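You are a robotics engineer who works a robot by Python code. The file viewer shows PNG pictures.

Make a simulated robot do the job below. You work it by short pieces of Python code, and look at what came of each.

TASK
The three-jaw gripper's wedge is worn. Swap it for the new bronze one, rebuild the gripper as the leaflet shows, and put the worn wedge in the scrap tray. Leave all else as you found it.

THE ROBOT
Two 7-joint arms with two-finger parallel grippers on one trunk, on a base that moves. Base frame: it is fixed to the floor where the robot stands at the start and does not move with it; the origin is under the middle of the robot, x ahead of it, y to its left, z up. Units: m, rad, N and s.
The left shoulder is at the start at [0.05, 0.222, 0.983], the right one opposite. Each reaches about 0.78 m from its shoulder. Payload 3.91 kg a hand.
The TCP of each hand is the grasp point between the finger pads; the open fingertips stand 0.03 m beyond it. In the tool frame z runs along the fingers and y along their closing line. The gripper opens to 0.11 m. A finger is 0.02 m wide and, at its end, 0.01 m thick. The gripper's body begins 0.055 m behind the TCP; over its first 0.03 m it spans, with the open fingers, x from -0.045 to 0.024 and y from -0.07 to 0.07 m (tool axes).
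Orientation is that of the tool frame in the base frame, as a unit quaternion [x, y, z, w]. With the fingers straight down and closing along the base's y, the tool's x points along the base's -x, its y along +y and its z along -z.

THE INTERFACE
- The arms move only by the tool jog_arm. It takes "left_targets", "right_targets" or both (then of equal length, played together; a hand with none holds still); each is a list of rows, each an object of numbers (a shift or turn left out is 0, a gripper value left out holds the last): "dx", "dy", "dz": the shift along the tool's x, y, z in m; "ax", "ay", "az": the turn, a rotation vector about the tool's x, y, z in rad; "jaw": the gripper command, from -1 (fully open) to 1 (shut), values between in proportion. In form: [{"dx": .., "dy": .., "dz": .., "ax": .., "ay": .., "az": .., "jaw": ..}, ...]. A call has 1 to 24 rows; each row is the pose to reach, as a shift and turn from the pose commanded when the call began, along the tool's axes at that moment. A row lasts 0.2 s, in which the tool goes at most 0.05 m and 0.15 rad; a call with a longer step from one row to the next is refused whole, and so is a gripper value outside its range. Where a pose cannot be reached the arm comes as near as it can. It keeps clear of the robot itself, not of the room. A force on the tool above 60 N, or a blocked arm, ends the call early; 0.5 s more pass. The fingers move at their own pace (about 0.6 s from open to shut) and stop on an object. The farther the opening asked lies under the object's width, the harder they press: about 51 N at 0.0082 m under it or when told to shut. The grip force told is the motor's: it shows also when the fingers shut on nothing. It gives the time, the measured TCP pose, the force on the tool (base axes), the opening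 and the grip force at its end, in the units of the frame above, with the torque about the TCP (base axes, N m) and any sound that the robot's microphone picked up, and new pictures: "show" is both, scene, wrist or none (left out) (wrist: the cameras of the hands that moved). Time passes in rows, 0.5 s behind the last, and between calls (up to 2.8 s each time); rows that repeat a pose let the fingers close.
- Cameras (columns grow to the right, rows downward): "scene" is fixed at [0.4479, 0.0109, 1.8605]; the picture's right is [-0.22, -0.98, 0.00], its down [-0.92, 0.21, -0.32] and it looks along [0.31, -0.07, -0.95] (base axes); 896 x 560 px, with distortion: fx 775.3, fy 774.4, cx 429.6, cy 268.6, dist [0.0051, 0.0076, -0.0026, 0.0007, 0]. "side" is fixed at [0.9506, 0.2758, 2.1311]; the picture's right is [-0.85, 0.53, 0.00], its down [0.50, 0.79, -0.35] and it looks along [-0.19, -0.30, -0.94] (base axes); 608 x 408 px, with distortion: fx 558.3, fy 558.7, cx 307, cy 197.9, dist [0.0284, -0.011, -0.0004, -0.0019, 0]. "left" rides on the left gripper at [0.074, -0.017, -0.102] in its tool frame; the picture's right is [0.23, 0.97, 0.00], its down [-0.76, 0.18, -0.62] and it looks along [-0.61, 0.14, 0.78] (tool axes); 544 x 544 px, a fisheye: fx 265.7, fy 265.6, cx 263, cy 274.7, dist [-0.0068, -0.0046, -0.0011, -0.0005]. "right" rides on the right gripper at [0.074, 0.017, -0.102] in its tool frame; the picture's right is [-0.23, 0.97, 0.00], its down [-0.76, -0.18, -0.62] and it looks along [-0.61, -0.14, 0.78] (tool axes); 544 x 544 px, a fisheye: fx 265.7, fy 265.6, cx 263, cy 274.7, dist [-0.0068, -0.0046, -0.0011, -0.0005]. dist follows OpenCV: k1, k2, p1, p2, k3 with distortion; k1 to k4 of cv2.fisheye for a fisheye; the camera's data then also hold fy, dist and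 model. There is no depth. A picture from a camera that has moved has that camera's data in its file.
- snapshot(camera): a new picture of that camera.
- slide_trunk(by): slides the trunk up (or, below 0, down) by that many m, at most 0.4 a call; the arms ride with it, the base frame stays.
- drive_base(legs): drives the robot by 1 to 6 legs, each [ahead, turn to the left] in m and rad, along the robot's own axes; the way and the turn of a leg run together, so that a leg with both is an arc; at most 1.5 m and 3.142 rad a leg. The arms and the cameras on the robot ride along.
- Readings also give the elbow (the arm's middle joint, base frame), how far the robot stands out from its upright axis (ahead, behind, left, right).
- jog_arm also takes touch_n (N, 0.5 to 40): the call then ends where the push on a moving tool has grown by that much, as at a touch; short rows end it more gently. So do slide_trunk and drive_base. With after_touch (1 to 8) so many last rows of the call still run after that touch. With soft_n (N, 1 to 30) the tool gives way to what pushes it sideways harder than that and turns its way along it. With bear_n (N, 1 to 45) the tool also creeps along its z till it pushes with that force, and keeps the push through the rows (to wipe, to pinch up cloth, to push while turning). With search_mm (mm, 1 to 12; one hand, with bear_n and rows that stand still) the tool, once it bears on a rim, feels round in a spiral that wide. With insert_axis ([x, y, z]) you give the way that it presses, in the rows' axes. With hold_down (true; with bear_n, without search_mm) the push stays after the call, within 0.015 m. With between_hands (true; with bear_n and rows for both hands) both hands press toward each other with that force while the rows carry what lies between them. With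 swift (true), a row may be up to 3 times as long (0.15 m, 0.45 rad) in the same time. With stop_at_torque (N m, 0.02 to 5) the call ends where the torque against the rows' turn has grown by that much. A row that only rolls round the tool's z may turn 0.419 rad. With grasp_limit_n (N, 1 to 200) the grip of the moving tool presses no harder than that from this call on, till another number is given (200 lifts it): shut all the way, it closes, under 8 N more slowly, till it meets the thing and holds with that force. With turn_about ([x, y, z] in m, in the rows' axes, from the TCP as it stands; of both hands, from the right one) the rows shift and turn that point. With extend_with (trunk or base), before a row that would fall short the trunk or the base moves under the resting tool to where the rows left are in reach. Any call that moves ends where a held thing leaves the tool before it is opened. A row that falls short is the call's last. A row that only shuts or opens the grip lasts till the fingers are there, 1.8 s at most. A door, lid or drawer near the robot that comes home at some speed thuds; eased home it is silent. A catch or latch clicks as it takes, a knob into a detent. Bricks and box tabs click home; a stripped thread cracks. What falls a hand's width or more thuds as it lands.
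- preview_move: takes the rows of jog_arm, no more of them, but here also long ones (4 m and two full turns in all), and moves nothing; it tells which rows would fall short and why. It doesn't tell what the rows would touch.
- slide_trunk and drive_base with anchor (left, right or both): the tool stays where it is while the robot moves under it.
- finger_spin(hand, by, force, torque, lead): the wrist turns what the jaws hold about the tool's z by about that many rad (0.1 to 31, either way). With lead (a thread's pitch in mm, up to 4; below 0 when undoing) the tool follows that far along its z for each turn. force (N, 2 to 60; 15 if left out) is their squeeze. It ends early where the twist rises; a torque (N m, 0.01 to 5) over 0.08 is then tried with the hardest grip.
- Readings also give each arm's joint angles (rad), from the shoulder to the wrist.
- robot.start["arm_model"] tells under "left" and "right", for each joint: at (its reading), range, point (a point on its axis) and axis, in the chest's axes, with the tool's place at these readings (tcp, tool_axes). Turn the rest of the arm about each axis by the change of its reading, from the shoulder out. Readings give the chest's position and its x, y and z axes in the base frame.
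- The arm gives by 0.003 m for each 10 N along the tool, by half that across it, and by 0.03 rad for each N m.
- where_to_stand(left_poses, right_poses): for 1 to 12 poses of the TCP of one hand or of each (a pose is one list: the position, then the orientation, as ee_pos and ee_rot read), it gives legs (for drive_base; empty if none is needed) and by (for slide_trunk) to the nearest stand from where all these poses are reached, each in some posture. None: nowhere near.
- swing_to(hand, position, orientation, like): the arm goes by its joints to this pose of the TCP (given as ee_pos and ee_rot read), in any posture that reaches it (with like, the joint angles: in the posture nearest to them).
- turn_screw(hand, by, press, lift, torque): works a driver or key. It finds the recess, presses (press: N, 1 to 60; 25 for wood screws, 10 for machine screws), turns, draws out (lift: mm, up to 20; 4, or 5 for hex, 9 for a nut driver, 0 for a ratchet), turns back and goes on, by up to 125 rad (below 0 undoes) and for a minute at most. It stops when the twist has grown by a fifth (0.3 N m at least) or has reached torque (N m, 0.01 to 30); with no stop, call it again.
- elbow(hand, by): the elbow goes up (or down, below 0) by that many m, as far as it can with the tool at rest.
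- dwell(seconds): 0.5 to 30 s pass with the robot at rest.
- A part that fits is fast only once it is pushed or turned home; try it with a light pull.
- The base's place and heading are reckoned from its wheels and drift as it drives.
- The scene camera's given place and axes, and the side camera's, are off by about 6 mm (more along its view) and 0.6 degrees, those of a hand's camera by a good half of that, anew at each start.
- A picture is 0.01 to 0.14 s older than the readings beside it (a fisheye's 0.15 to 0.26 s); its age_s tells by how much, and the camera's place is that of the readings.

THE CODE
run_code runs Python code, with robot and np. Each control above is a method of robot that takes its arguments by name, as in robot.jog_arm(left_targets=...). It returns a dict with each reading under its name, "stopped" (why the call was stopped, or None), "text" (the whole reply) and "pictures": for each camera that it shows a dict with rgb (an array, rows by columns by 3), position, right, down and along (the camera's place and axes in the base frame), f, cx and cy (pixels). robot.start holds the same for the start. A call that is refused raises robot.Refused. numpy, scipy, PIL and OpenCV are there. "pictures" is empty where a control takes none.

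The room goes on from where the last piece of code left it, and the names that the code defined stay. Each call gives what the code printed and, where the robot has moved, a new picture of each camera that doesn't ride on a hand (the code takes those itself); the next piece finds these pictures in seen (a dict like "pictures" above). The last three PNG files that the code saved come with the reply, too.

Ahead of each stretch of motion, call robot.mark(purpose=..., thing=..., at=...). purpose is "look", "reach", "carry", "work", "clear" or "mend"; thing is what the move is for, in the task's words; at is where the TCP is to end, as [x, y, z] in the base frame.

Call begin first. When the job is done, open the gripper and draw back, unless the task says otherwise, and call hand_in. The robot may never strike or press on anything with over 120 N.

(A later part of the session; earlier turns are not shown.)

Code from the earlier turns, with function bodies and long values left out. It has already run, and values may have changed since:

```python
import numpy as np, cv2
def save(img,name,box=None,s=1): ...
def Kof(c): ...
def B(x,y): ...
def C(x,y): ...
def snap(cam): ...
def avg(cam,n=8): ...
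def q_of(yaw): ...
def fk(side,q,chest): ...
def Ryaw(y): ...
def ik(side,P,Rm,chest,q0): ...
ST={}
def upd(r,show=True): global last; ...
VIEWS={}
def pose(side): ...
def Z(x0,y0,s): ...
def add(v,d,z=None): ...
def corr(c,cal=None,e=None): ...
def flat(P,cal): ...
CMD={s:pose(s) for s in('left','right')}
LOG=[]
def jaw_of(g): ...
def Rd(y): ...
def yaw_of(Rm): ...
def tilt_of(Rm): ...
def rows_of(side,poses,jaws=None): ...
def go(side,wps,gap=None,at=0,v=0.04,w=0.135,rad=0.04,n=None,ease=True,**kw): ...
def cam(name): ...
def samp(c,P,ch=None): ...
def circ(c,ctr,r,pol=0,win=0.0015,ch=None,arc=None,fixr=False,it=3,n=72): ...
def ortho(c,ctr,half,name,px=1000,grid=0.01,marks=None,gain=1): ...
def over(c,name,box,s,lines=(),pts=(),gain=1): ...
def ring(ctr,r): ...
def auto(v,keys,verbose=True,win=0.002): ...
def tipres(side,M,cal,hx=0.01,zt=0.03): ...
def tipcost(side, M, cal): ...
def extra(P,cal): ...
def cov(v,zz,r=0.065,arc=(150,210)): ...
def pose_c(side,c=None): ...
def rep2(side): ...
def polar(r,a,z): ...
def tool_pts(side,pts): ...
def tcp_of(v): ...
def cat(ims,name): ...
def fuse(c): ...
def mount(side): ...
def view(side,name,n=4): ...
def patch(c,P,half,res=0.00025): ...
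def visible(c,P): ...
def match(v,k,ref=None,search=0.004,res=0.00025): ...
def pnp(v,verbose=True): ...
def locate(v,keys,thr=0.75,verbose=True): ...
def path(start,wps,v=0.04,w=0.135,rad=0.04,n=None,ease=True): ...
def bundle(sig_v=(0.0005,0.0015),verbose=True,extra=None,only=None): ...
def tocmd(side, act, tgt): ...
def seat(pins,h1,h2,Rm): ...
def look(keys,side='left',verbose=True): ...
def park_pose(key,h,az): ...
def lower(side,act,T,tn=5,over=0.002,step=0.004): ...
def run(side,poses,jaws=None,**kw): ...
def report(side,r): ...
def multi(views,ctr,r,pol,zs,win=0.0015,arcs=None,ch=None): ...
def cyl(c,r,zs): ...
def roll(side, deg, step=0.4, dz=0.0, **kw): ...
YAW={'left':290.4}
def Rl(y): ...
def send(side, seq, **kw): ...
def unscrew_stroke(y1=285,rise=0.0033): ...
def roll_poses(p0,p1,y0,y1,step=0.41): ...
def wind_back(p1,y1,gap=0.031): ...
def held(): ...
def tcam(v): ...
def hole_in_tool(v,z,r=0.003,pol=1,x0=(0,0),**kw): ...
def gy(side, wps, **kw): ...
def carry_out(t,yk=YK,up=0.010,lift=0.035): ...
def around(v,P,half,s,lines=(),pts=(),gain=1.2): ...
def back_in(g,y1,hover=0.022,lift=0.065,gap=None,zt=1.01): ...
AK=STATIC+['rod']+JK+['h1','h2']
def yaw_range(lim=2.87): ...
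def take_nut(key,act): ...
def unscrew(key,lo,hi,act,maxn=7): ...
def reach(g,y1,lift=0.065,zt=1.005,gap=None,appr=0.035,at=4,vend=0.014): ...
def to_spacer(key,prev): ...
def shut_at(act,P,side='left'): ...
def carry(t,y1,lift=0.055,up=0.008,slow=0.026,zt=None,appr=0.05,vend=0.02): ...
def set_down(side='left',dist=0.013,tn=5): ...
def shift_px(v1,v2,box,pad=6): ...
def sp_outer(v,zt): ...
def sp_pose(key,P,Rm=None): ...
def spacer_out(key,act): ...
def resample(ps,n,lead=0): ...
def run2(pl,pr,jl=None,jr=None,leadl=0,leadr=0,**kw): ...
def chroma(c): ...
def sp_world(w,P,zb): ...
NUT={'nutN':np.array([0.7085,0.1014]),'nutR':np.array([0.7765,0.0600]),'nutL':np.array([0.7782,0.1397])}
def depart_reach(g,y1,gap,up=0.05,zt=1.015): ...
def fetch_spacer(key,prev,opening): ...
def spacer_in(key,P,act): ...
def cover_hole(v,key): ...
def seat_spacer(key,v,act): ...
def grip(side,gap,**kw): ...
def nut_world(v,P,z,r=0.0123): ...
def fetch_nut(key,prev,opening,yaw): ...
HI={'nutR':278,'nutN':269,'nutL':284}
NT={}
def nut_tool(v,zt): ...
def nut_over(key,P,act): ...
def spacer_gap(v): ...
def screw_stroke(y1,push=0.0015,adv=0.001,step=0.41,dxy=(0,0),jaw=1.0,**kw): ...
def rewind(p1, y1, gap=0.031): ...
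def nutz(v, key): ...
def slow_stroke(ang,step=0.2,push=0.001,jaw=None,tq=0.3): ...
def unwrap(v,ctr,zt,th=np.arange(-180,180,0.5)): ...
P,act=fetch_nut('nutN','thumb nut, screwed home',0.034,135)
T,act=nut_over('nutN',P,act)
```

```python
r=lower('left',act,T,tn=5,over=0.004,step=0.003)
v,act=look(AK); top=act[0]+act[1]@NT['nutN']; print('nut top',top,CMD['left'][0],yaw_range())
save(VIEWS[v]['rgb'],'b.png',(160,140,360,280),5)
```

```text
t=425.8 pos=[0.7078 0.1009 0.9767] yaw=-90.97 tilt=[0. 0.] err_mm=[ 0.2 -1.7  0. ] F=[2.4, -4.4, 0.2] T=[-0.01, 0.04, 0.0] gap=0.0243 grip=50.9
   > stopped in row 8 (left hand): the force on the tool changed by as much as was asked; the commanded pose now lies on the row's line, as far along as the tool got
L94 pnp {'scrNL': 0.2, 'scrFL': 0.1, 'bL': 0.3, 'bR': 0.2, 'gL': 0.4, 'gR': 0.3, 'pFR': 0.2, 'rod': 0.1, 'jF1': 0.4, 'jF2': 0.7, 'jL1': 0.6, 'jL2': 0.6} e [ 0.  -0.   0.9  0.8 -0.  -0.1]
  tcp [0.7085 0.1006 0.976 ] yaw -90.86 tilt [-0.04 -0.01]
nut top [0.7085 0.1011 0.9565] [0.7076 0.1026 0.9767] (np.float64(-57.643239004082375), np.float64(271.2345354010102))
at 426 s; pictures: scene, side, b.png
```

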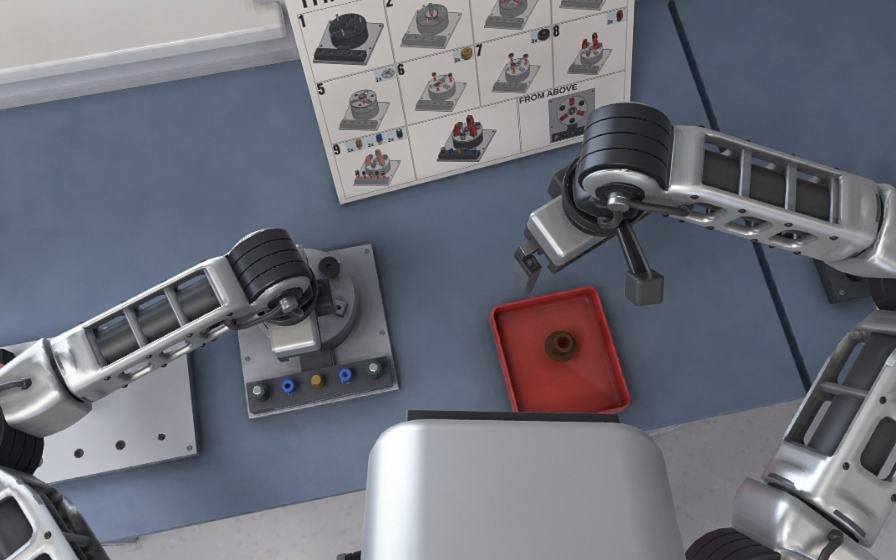

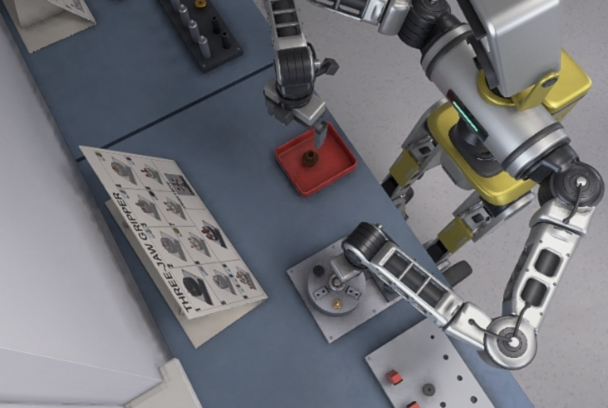

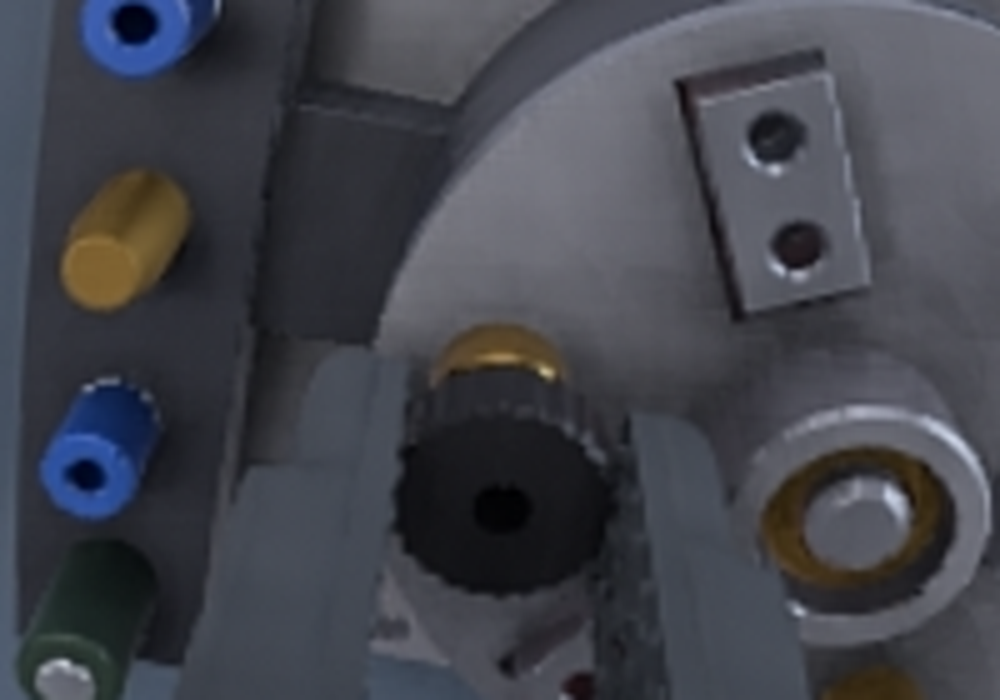

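```python
TURN={}
def run_down(key,lo,dxy,xy):
    robot.mark(purpose='work',thing='thumb nut: screw it down on its stud',at=[NUT[key][0],NUT[key][1],0.9745])
    p=CMD['left'][0]; p0=p+[dxy[0],dxy[1],-0.002]; p1=p0+[0,0,-0.0012]; y0=YAW['left']
    ps=roll_poses(p0,p1,y0,lo)
    r=send('left',[(p+(p0-p)*0.6,np.radians(-4),None)]+[(q,a,None) for q,a in ps],stop_at_torque=0.3)
    TURN[key]=y0-YAW['left']
    if r['stopped']: return r
    for z in (0.9770,0.9762,0.9754):
        rewind([xy[0],xy[1],z],HI[key])
        v,act=look(AK,verbose=False); print('  open',act[0],'nut z %.4f'%nutz(v,key))
        r=screw_stroke(lo,stop_at_torque=0.3); TURN[key]+=HI[key]-YAW['left']
        v,act=look(AK,verbose=False); print('  end',act[0],'nut z %.4f'%nutz(v,key),'turns %.2f'%(TURN[key]/360))
        if r['stopped']: break
    save(VIEWS[v]['rgb'],'b.png',(160,140,360,280),5)
    return r
r=run_down('nutN',-56,(0.0005,-0.001),(0.7086,0.1016))
```

```text
t=429.5 pos=[0.7095 0.1004 0.9751] yaw=-56.05 tilt=[-0.11 -0.2 ] err_mm=[ 1.4 -1.2  1.6] F=[1.1, -0.2, 2.2] T=[-0.02, 0.08, 0.02] gap=0.0243 grip=51.3
t=433.3 pos=[0.7083 0.1014 0.9771] yaw=-90.81 tilt=[0.08 0.24] err_mm=[-0.3 -0.2  0.1] F=[-0.9, -0.6, -0.2] T=[0.01, -0.02, -0.02] gap=0.0314 grip=0.0
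  open [0.7091 0.1013 0.9773] nut z 0.9568
t=437.2 pos=[0.7086 0.1025 0.9766] yaw=-55.79 tilt=[-0.1   0.05] err_mm=[0.  0.9 2.1] F=[-1.2, 2.7, 6.0] T=[-0.02, 0.03, 0.0] gap=0.0244 grip=51.0
  end [0.7088 0.1019 0.9762] nut z 0.9558 turns 1.81
t=440.9 pos=[0.7106 0.1021 0.9756] yaw=-90.81 tilt=[-0.08 -0.08] err_mm=[ 2.   0.5 -0.6] F=[0.0, -0.2, -0.6] T=[0.01, 0.05, -0.01] gap=0.0313 grip=0.0
  open [0.7089 0.1011 0.9761] nut z 0.9554
t=444.9 pos=[0.7088 0.1006 0.9752] yaw=-55.85 tilt=[-0.01 -0.26] err_mm=[ 0.2 -1.   1.5] F=[-0.5, 0.5, 4.6] T=[0.06, 0.01, 0.02] gap=0.0247 grip=51.5
  end [0.7088 0.1008 0.9749] nut z 0.9549 turns 2.71
t=448.5 pos=[0.7091 0.1003 0.9755] yaw=-90.81 tilt=[ 0.24 -0.24] err_mm=[ 0.5 -1.3  0.1] F=[-0.5, -0.8, 0.4] T=[-0.02, -0.03, 0.03] gap=0.0305 grip=0.1
  open [0.7086 0.1005 0.9759] nut z 0.9545
t=452.5 pos=[0.7081 0.1013 0.9747] yaw=-56.21 tilt=[ 0.2  -0.11] err_mm=[-0.5 -0.3  1.8] F=[-0.3, 0.8, 3.0] T=[0.02, 0.0, 0.02] gap=0.0247 grip=50.8
  end [0.709  0.1007 0.974 ] nut z 0.9538 turns 3.61
at 452 s; pictures: scene, side, b.png
```

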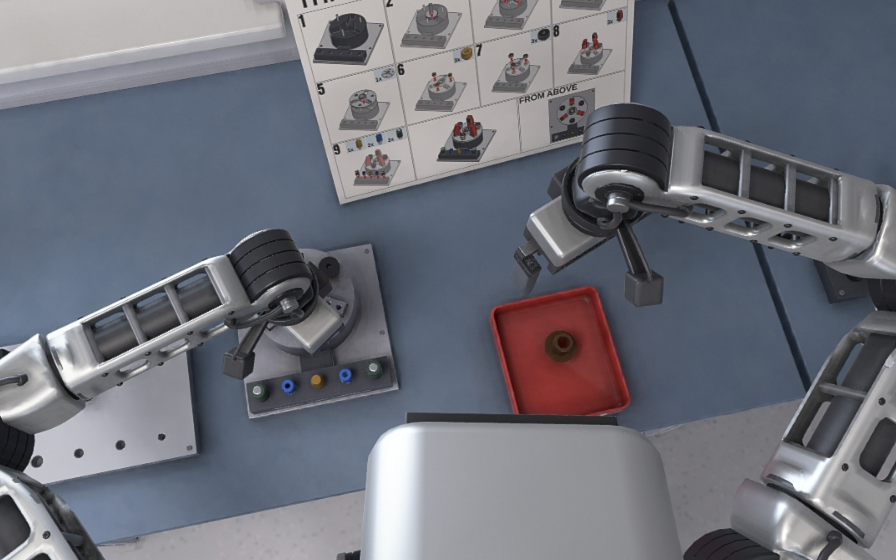

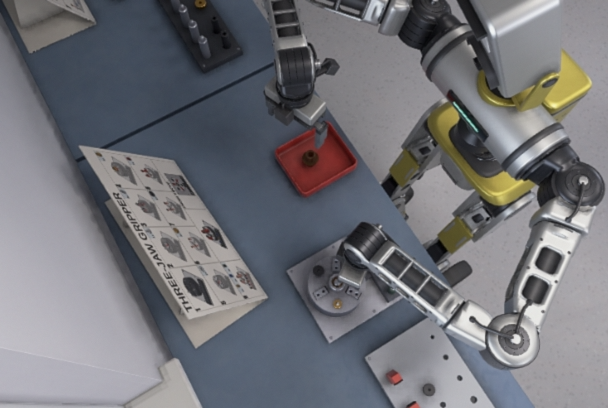

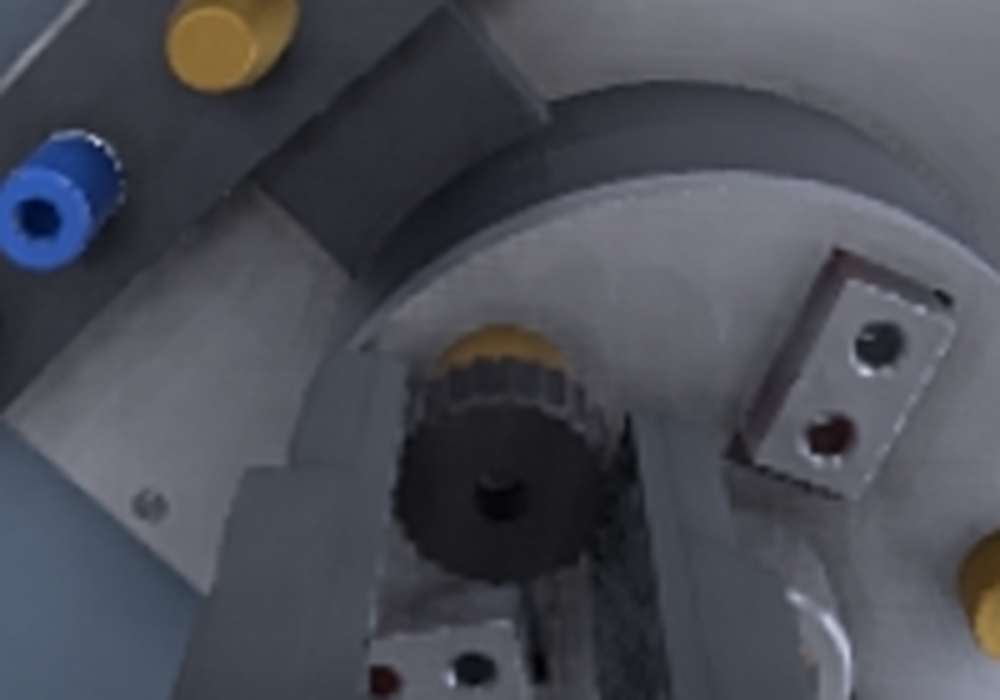

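```python
r=rewind([0.7086,0.1016,0.9748],HI['nutN'])
r=slow_stroke(240,0.185,jaw=1.0,tq=0.15); TURN['nutN']+=HI['nutN']-YAW['left']
v,act=look(AK,verbose=False); print('end',act[0],'nut z %.4f'%nutz(v,'nutN'),'turns %.3f'%(TURN['nutN']/360),YAW)
```

```text
t=456.3 pos=[0.7085 0.1013 0.9753] yaw=-90.81 tilt=[ 0.24 -0.41] err_mm=[-0.1 -0.3  0.5] F=[-0.5, -0.5, 0.4] T=[-0.01, -0.05, -0.03] gap=0.0307 grip=0.1
t=460.7 pos=[0.708  0.1015 0.9748] yaw=149.51 tilt=[ 0. -0.] err_mm=[-0.6 -0.1  1.3] F=[-1.0, 0.5, -0.5] T=[-0.03, 0.03, -0.06] gap=0.0243 grip=51.3
   > stopped in row 13 (left hand): the torque grew by the amount asked; the commanded pose is now the measured one
end [0.7089 0.1011 0.9747] nut z 0.9537 turns 3.942 {'left': np.float64(149.79229494839336), 'right': 20}
at 461 s; pictures: scene, side
```

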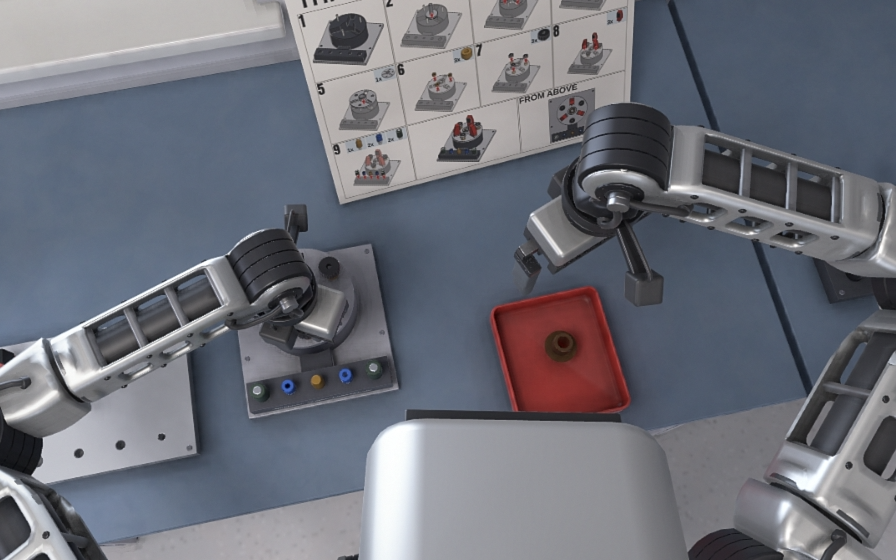

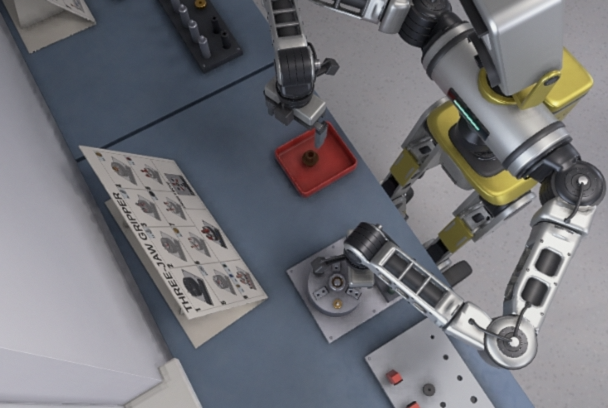

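```python
CMD['left']=pose('left'); YAW['left']=yaw_of(CMD['left'][1])%360; y0=YAW['left']
p=CMD['left'][0]
w=np.array([0.6]+[1.0]*11+[0.6,0.2]); A=np.radians(125)
seq=[(p-[0,0,0.0005*s],-A*s,None) for s in np.cumsum(w)/w.sum()]
r=send('left',seq,stop_at_torque=0.5); TURN['nutN']+=y0-YAW['left']
v,act=look(AK,verbose=False); print('end',act[0],'nut z %.4f'%nutz(v,'nutN'),'turns %.3f'%(TURN['nutN']/360),YAW)
save(VIEWS[v]['rgb'],'b.png',(160,140,360,280),5)
```

```text
t=467.2 pos=[0.7076 0.1019 0.9739] yaw=25.29 tilt=[0.06 0.25] err_mm=[-0.4  0.4 -0.4] F=[-2.8, 2.6, 2.8] T=[0.03, 0.04, 0.25] gap=0.0242 grip=50.5
end [0.7083 0.101  0.9747] nut z 0.9534 turns 4.289 {'left': np.float64(24.509859324479194), 'right': 20}
at 467 s; pictures: scene, side, b.png
```

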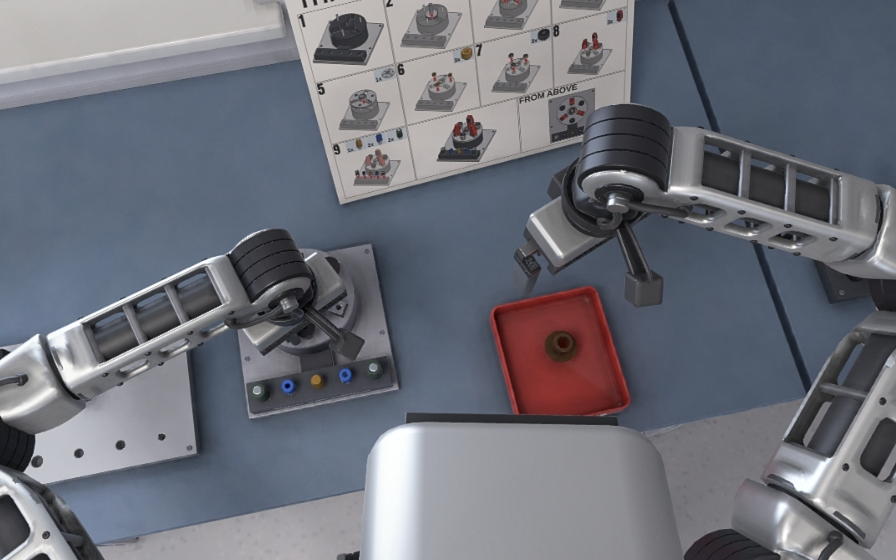

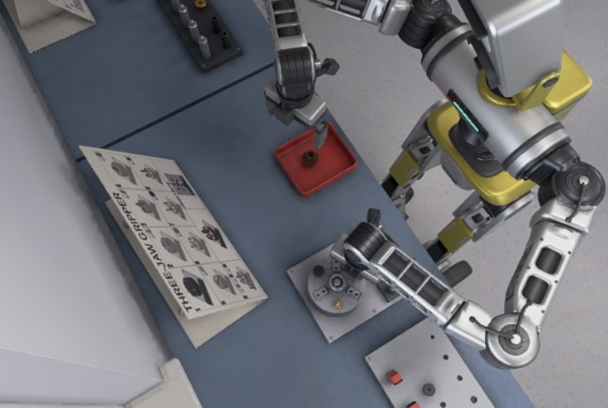

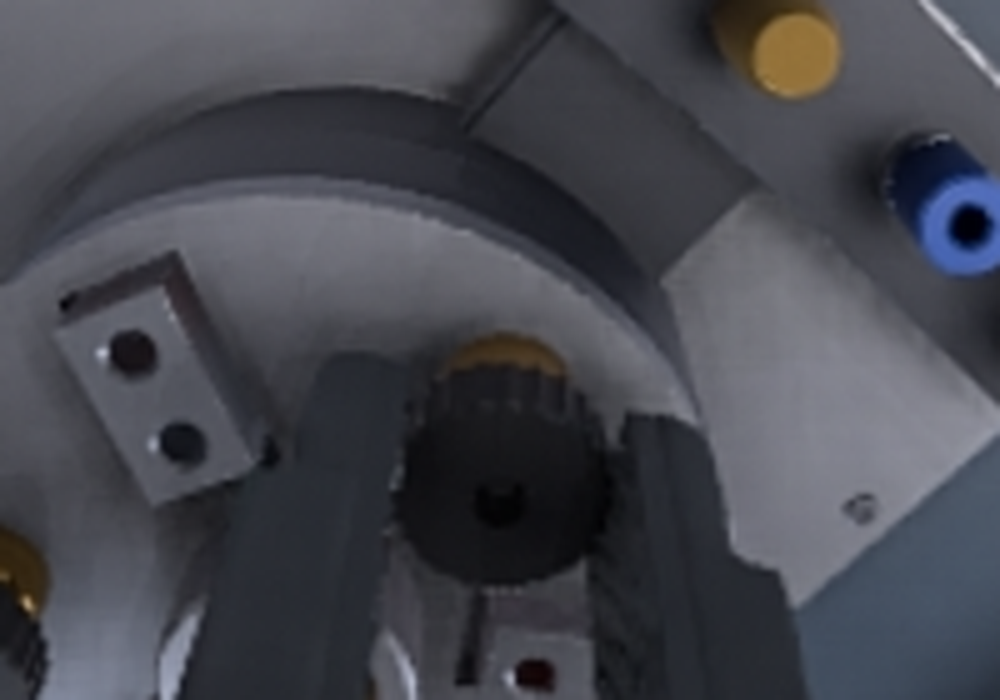

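```python
P,act=fetch_nut('nutL','thumb nut, screwed home',0.034,150)
```

```text
t=468.1 pos=[0.7075 0.1019 0.9739] yaw=25.18 tilt=[-0.02  0.11] err_mm=[-0.5  0.4 -0.4] F=[0.2, -0.1, 0.0] T=[0.02, -0.02, 0.0] gap=0.0337 grip=0.0
t=472.6 pos=[0.7036 0.3869 0.9131] yaw=150.20 tilt=[-0.24  0.42] err_mm=[-1.9  0.3 -0.2] F=[-0.2, -0.1, 0.1] T=[-0.03, -0.01, -0.01] gap=0.0337 grip=0.1
L103 pnp {'scrNL': 0.1, 'pNR': 0.0, 'pFR': 0.2, 'pFL': 0.2, 'h1': 0.4, 'm2': 0.1} e [ 0.1  0.5 -1.5 -1.2  1.1  0.8]
  tcp [0.7045 0.3861 0.9151] yaw 150.19 tilt [-0.29  0.33]
nut [0.7057 0.3866 0.8908] (array([0.7054, 0.3867, 0.8908]), np.float64(0.003109901994303694), np.float64(0.13476894867460323)) expected [0.7055 0.3866] offset [ 0.0012  0.0005 -0.0031]
at 473 s; pictures: scene, side, a.png, b.png
```

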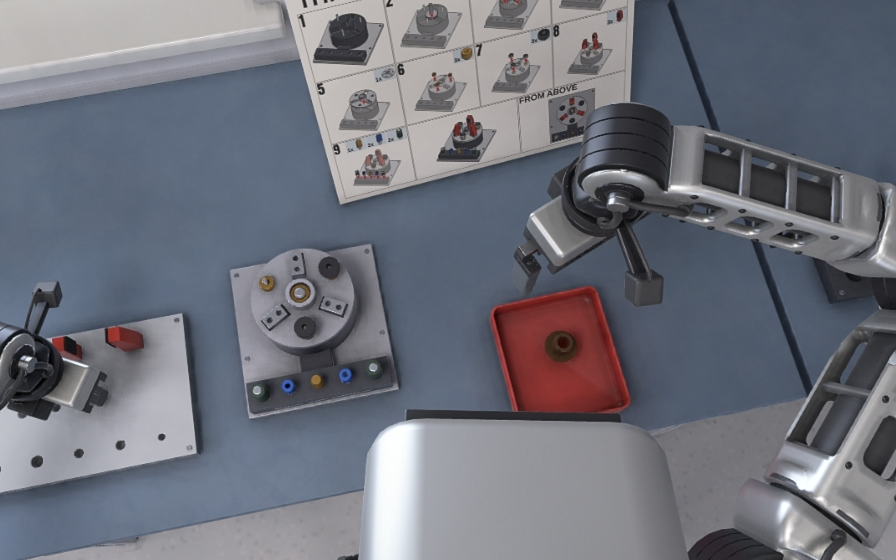

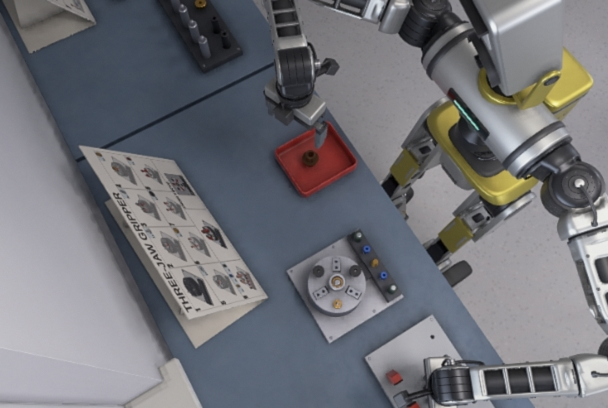

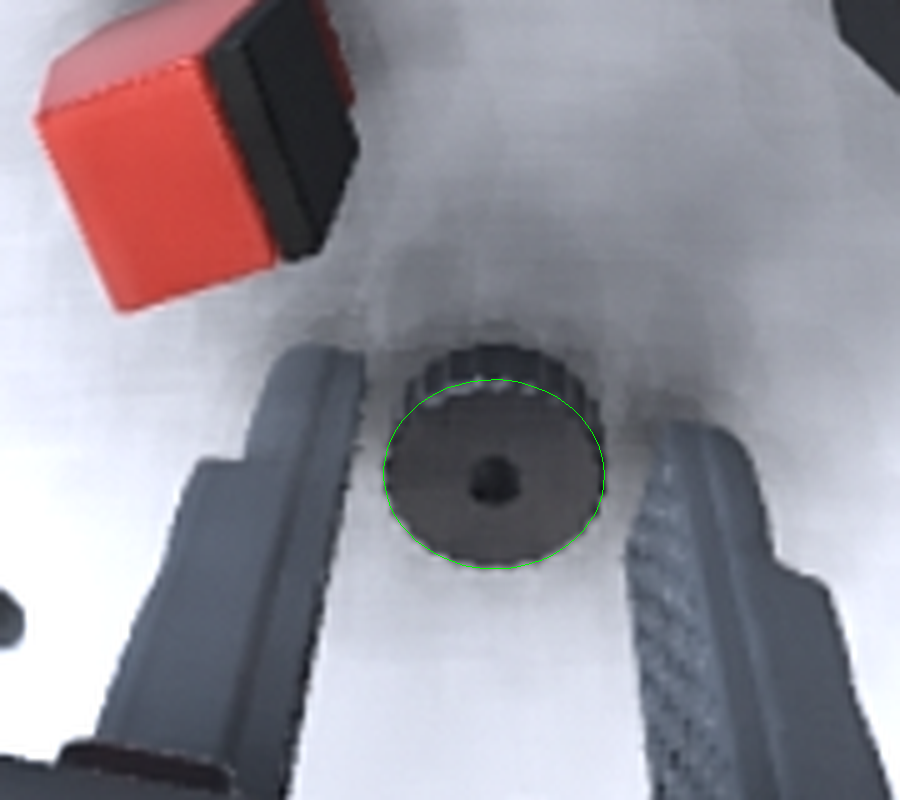

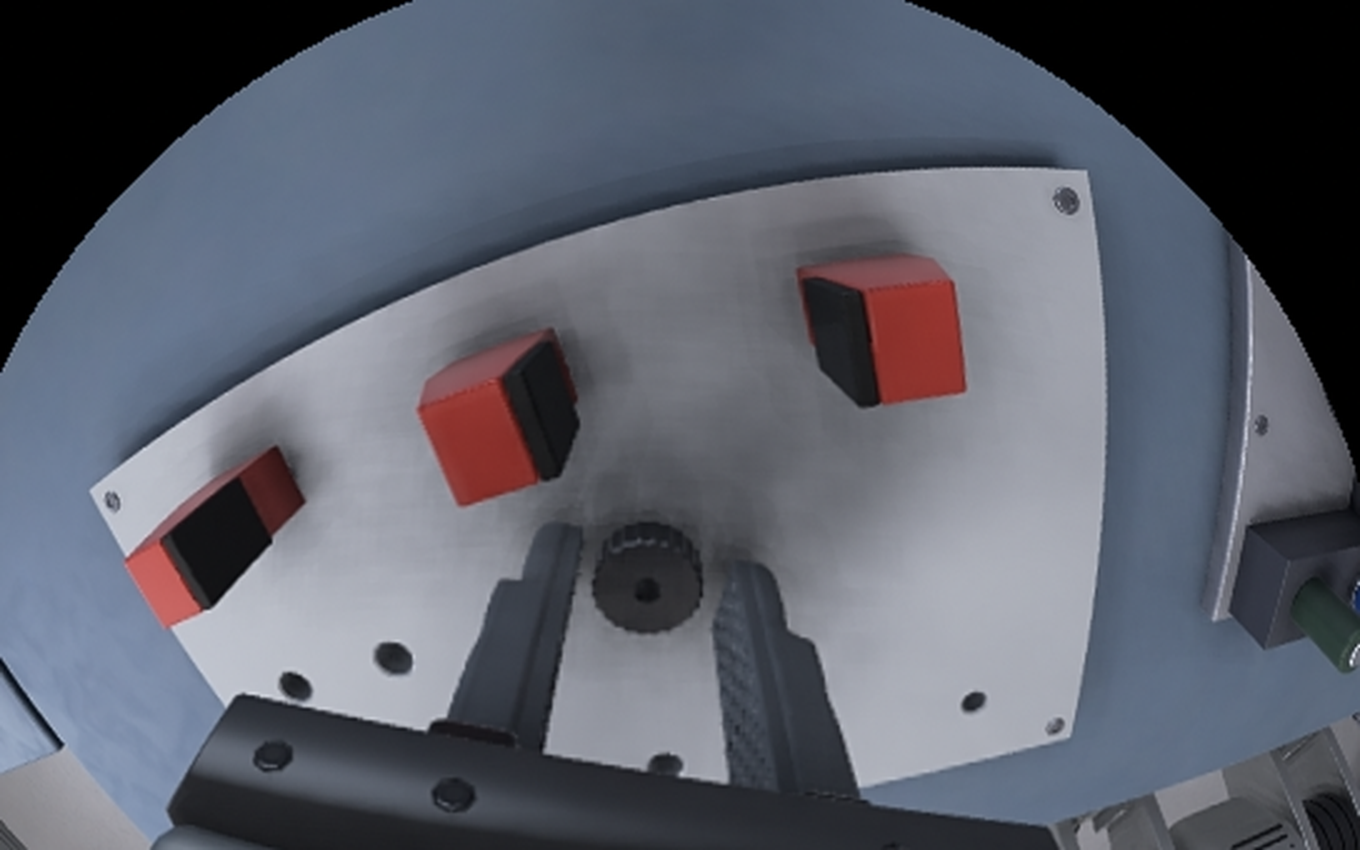

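```python
P[2]+=0.0016
T,act=nut_over('nutL',P,act)
```

```text
t=473.3 pos=[0.7047 0.387  0.9122] yaw=150.20 tilt=[-0.24  0.42] err_mm=[-2.  -0.1  0.4] F=[-0.5, 0.6, 0.1] T=[0.03, 0.0, -0.01] gap=0.0246 grip=51.0
L104 pnp {'scrNL': 0.1, 'pNR': 0.0, 'pFR': 0.2, 'pFL': 0.1, 'h1': 0.2, 'm2': 0.1} e [-0.3 -0.5 -0.3  0.2 -0.3  0.9]
  tcp [0.7057 0.3873 0.9123] yaw 150.14 tilt [-0.24  0.31]
in tool [ 0.0004 -0.      0.0215]
t=478.0 pos=[0.7779 0.1383 0.9935] yaw=-75.71 tilt=[0. 0.] err_mm=[-0.4 -1.   0.5] F=[-0.4, 0.1, 0.2] T=[0.01, -0.02, 0.02] gap=0.0246 grip=51.0
L105 pnp {'scrNL': 0.1, 'scrFL': 0.1, 'bL': 0.3, 'bR': 0.1, 'gL': 0.2, 'gR': 0.2, 'pFR': 0.1, 'jF2': 0.5, 'jL1': 0.9, 'jL2': 0.9, 'jR1': 1.0, 'jR2': 0.9} e [-0.   0.6  0.7  0.8  0.2 -0.2]
  tcp [0.7779 0.1386 0.9934] yaw -75.64 tilt [-0.03  0.05]
in tool now [ 0.0005 -0.      0.0215] to thread start [ 0.0004  0.0008 -0.0154] [1.464, 0.581, -1.482, 1.593, -1.658, 1.604, 2.82]
at 478 s; pictures: scene, side, a.png
```

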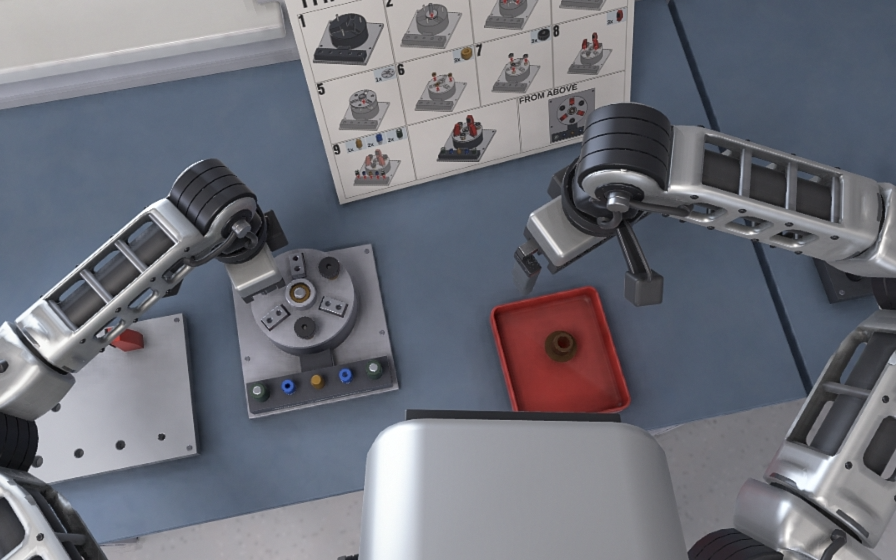

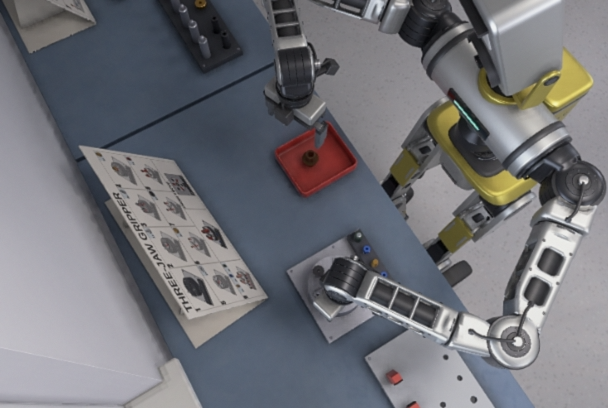

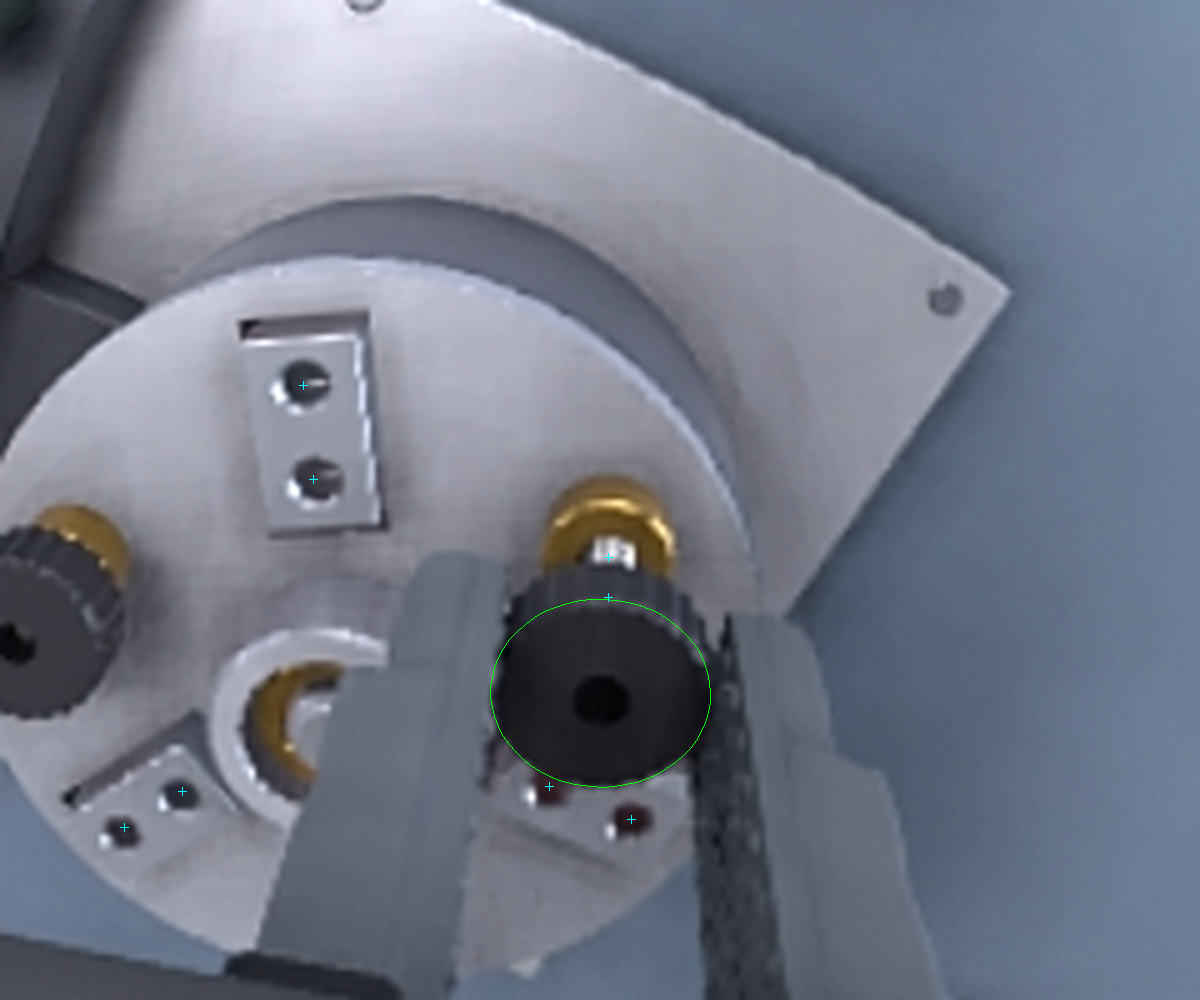

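```python
T=(T[0]+[0.0002,0,0],T[1])
r=lower('left',act,T,tn=5,over=0.004,step=0.003)
v,act=look(AK); top=act[0]+act[1]@NT['nutL']; print('nut top',top,CMD['left'][0],yaw_range())
save(VIEWS[v]['rgb'],'a.png',(160,140,360,280),5)
if abs(top[2]-0.9565)<0.0012 and r['stopped']:
    F=np.array(ST['left_wrist_force']); d=F[:2]*0.0002
    r=run_down('nutL',max(-37,np.ceil(yaw_range()[0])+1),d,(0.7786,0.1398))
```

```text
t=480.2 pos=[0.7781 0.1397 0.978 ] yaw=-76.19 tilt=[-0.07 -0.09] err_mm=[-0.8 -0.4  0. ] F=[0.0, -0.1, 1.0] T=[-0.06, 0.03, 0.02] gap=0.0246 grip=50.6
   > stopped in row 8 (left hand): the force on the tool changed by as much as was asked; the commanded pose now lies on the row's line, as far along as the tool got
L106 pnp {'scrNL': 0.1, 'scrFL': 0.2, 'bL': 0.2, 'bR': 0.1, 'gL': 0.2, 'gR': 0.1, 'pFR': 0.1, 'jF1': 0.2, 'jF2': 0.5, 'jL1': 0.7, 'jL2': 0.7, 'jR1': 1.2} e [0.1 0.2 0.3 1.  0.3 0.1]
  tcp [0.7783 0.1396 0.9781] yaw -76.16 tilt [-0.12 -0.  ]
nut top [0.7782 0.1399 0.9566] [0.7789 0.1401 0.978 ] (np.float64(-41.3254360752814), np.float64(287.5523383298111))
t=483.8 pos=[0.7789 0.14   0.9775] yaw=-36.83 tilt=[-0.14 -0.07] err_mm=[ 0.  -0.1  2.7] F=[-3.6, 0.2, 5.6] T=[0.0, 0.07, 0.0] gap=0.0246 grip=51.2
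t=487.6 pos=[0.7792 0.1405 0.977 ] yaw=-75.87 tilt=[ 0.02 -0.16] err_mm=[0.6 0.7 0. ] F=[0.3, 0.2, 0.1] T=[0.02, -0.02, 0.0] gap=0.0304 grip=0.0
  open [0.779  0.1404 0.9759] nut z 0.9562
t=491.6 pos=[0.7777 0.1395 0.9768] yaw=-36.72 tilt=[-0.04 -0.11] err_mm=[-0.9 -0.3  2.3] F=[-4.1, 0.4, 3.4] T=[0.09, -0.03, 0.03] gap=0.0241 grip=51.2
  end [0.7781 0.1397 0.9761] nut z 0.9556 turns 1.78
t=495.3 pos=[0.7787 0.139  0.977 ] yaw=-75.94 tilt=[-0.07 -0.09] err_mm=[ 0.1 -0.8  0.8] F=[-0.9, 0.0, 0.7] T=[0.0, 0.03, 0.0] gap=0.0313 grip=0.0
  open [0.7778 0.1385 0.9752] nut z 0.9549
t=499.4 pos=[0.7785 0.1394 0.9755] yaw=-37.20 tilt=[ 0.04 -0.25] err_mm=[-0.1 -0.4  1.8] F=[-0.4, 0.5, 4.1] T=[0.04, 0.06, -0.04] gap=0.0239 grip=51.0
  end [0.7783 0.1373 0.9762] nut z 0.9567 turns 2.67
t=503.0 pos=[0.778  0.1398 0.9777] yaw=-75.87 tilt=[0. 0.] err_mm=[-0.6  0.   2.3] F=[0.4, 0.4, 0.8] T=[-0.02, 0.0, 0.0] gap=0.0312 grip=0.1
  open [0.7776 0.1393 0.9755] nut z 0.9546
t=507.0 pos=[0.7776 0.14   0.9757] yaw=-36.83 tilt=[0.04 0.11] err_mm=[-1.   0.2  2.8] F=[-0.8, 0.4, 6.8] T=[0.02, 0.07, 0.04] gap=0.0244 grip=50.5
  end [0.7781 0.1401 0.9762] nut z 0.9545 turns 3.57
at 507 s; pictures: scene, side, a.png, b.png
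```

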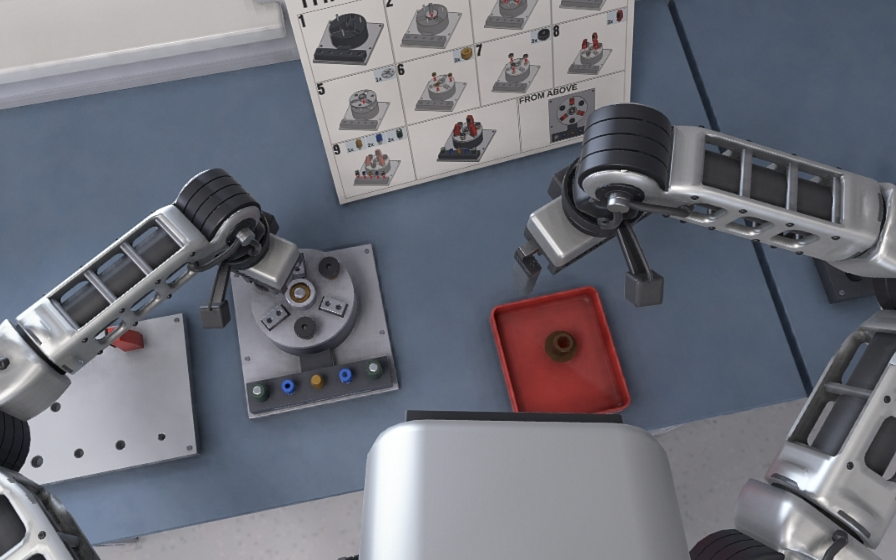

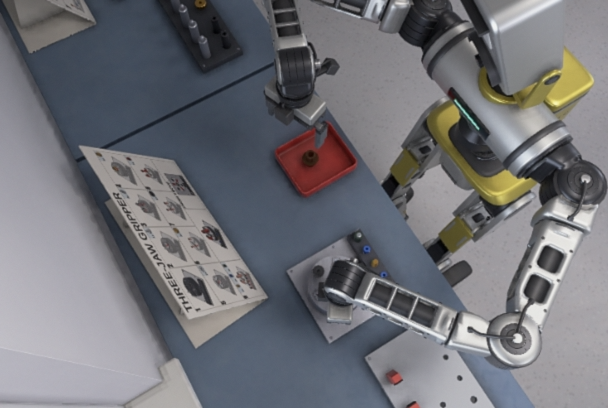

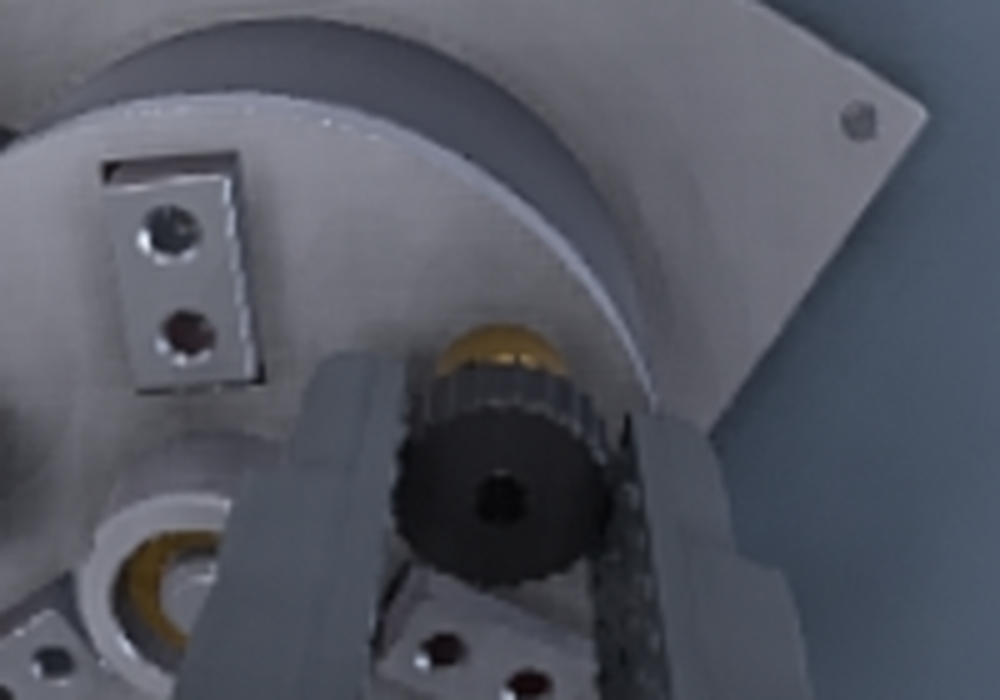

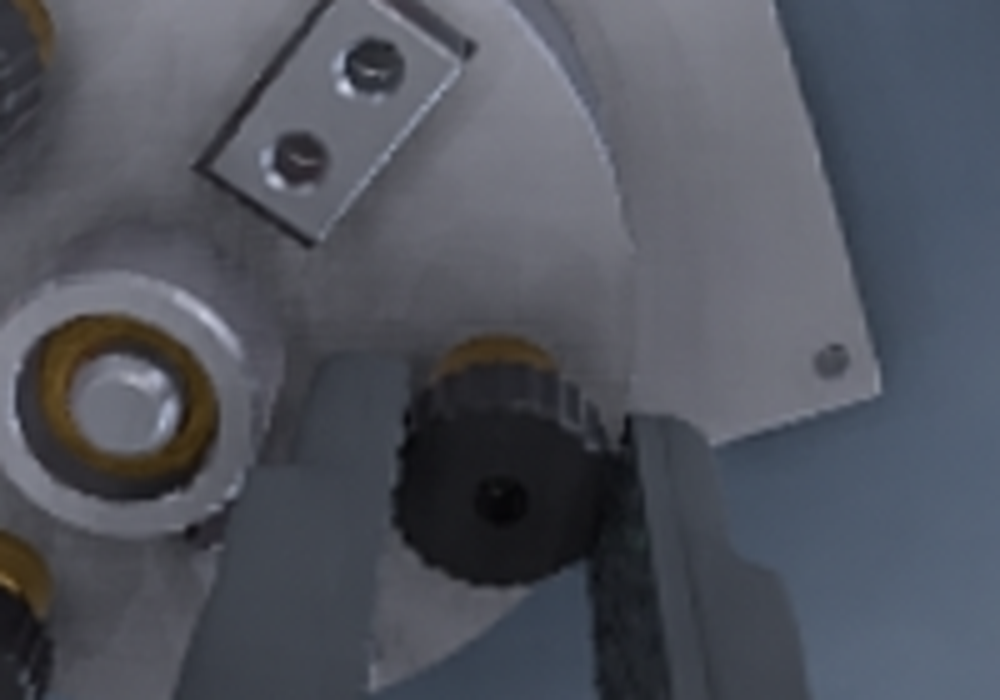

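```python
r=rewind([0.7786,0.1398,0.9745],HI['nutL'])
p=CMD['left'][0]; A=np.radians(4.29*360-TURN['nutL']); y0=YAW['left']
w=np.array([0.6]+[1.0]*7+[0.8,0.6,0.5,0.5,0.4,0.4,0.3,0.2,0.1]); print(np.degrees(A),A/w.sum())
seq=[(p,0.0,1.0)]+[(p-[0,0,0.0012*s],-A*s,None) for s in np.cumsum(w)/w.sum()]
r=send('left',seq,stop_at_torque=0.45); TURN['nutL']+=y0-YAW['left']
v,act=look(AK,verbose=False); print('end',act[0],'nut z',[round(nutz(v,k),4) for k in NUT],'turns %.3f'%(TURN['nutL']/360),YAW)
save(VIEWS[v]['rgb'],'b.png',(100,60,400,300),4)
```

```text
t=510.8 pos=[0.7787 0.1391 0.9744] yaw=-76.19 tilt=[0.23 0.11] err_mm=[ 0.1 -0.7 -0.1] F=[-0.1, 0.9, -0.5] T=[-0.03, 0.04, 0.0] gap=0.0317 grip=0.0
260.4000000000001 0.3986699449292312
t=517.7 pos=[0.7783 0.1388 0.9739] yaw=24.60 tilt=[-0.14  0.09] err_mm=[-0.3 -1.   0.6] F=[-0.9, -1.0, 2.2] T=[-0.05, -0.05, 0.38] gap=0.0239 grip=50.9
end [0.778  0.1395 0.9737] nut z [np.float64(0.9478), np.float64(0.9527), np.float64(0.9542)] turns 4.290 {'left': np.float64(23.59999999999991), 'right': 20}
at 518 s; pictures: scene, side, b.png
```

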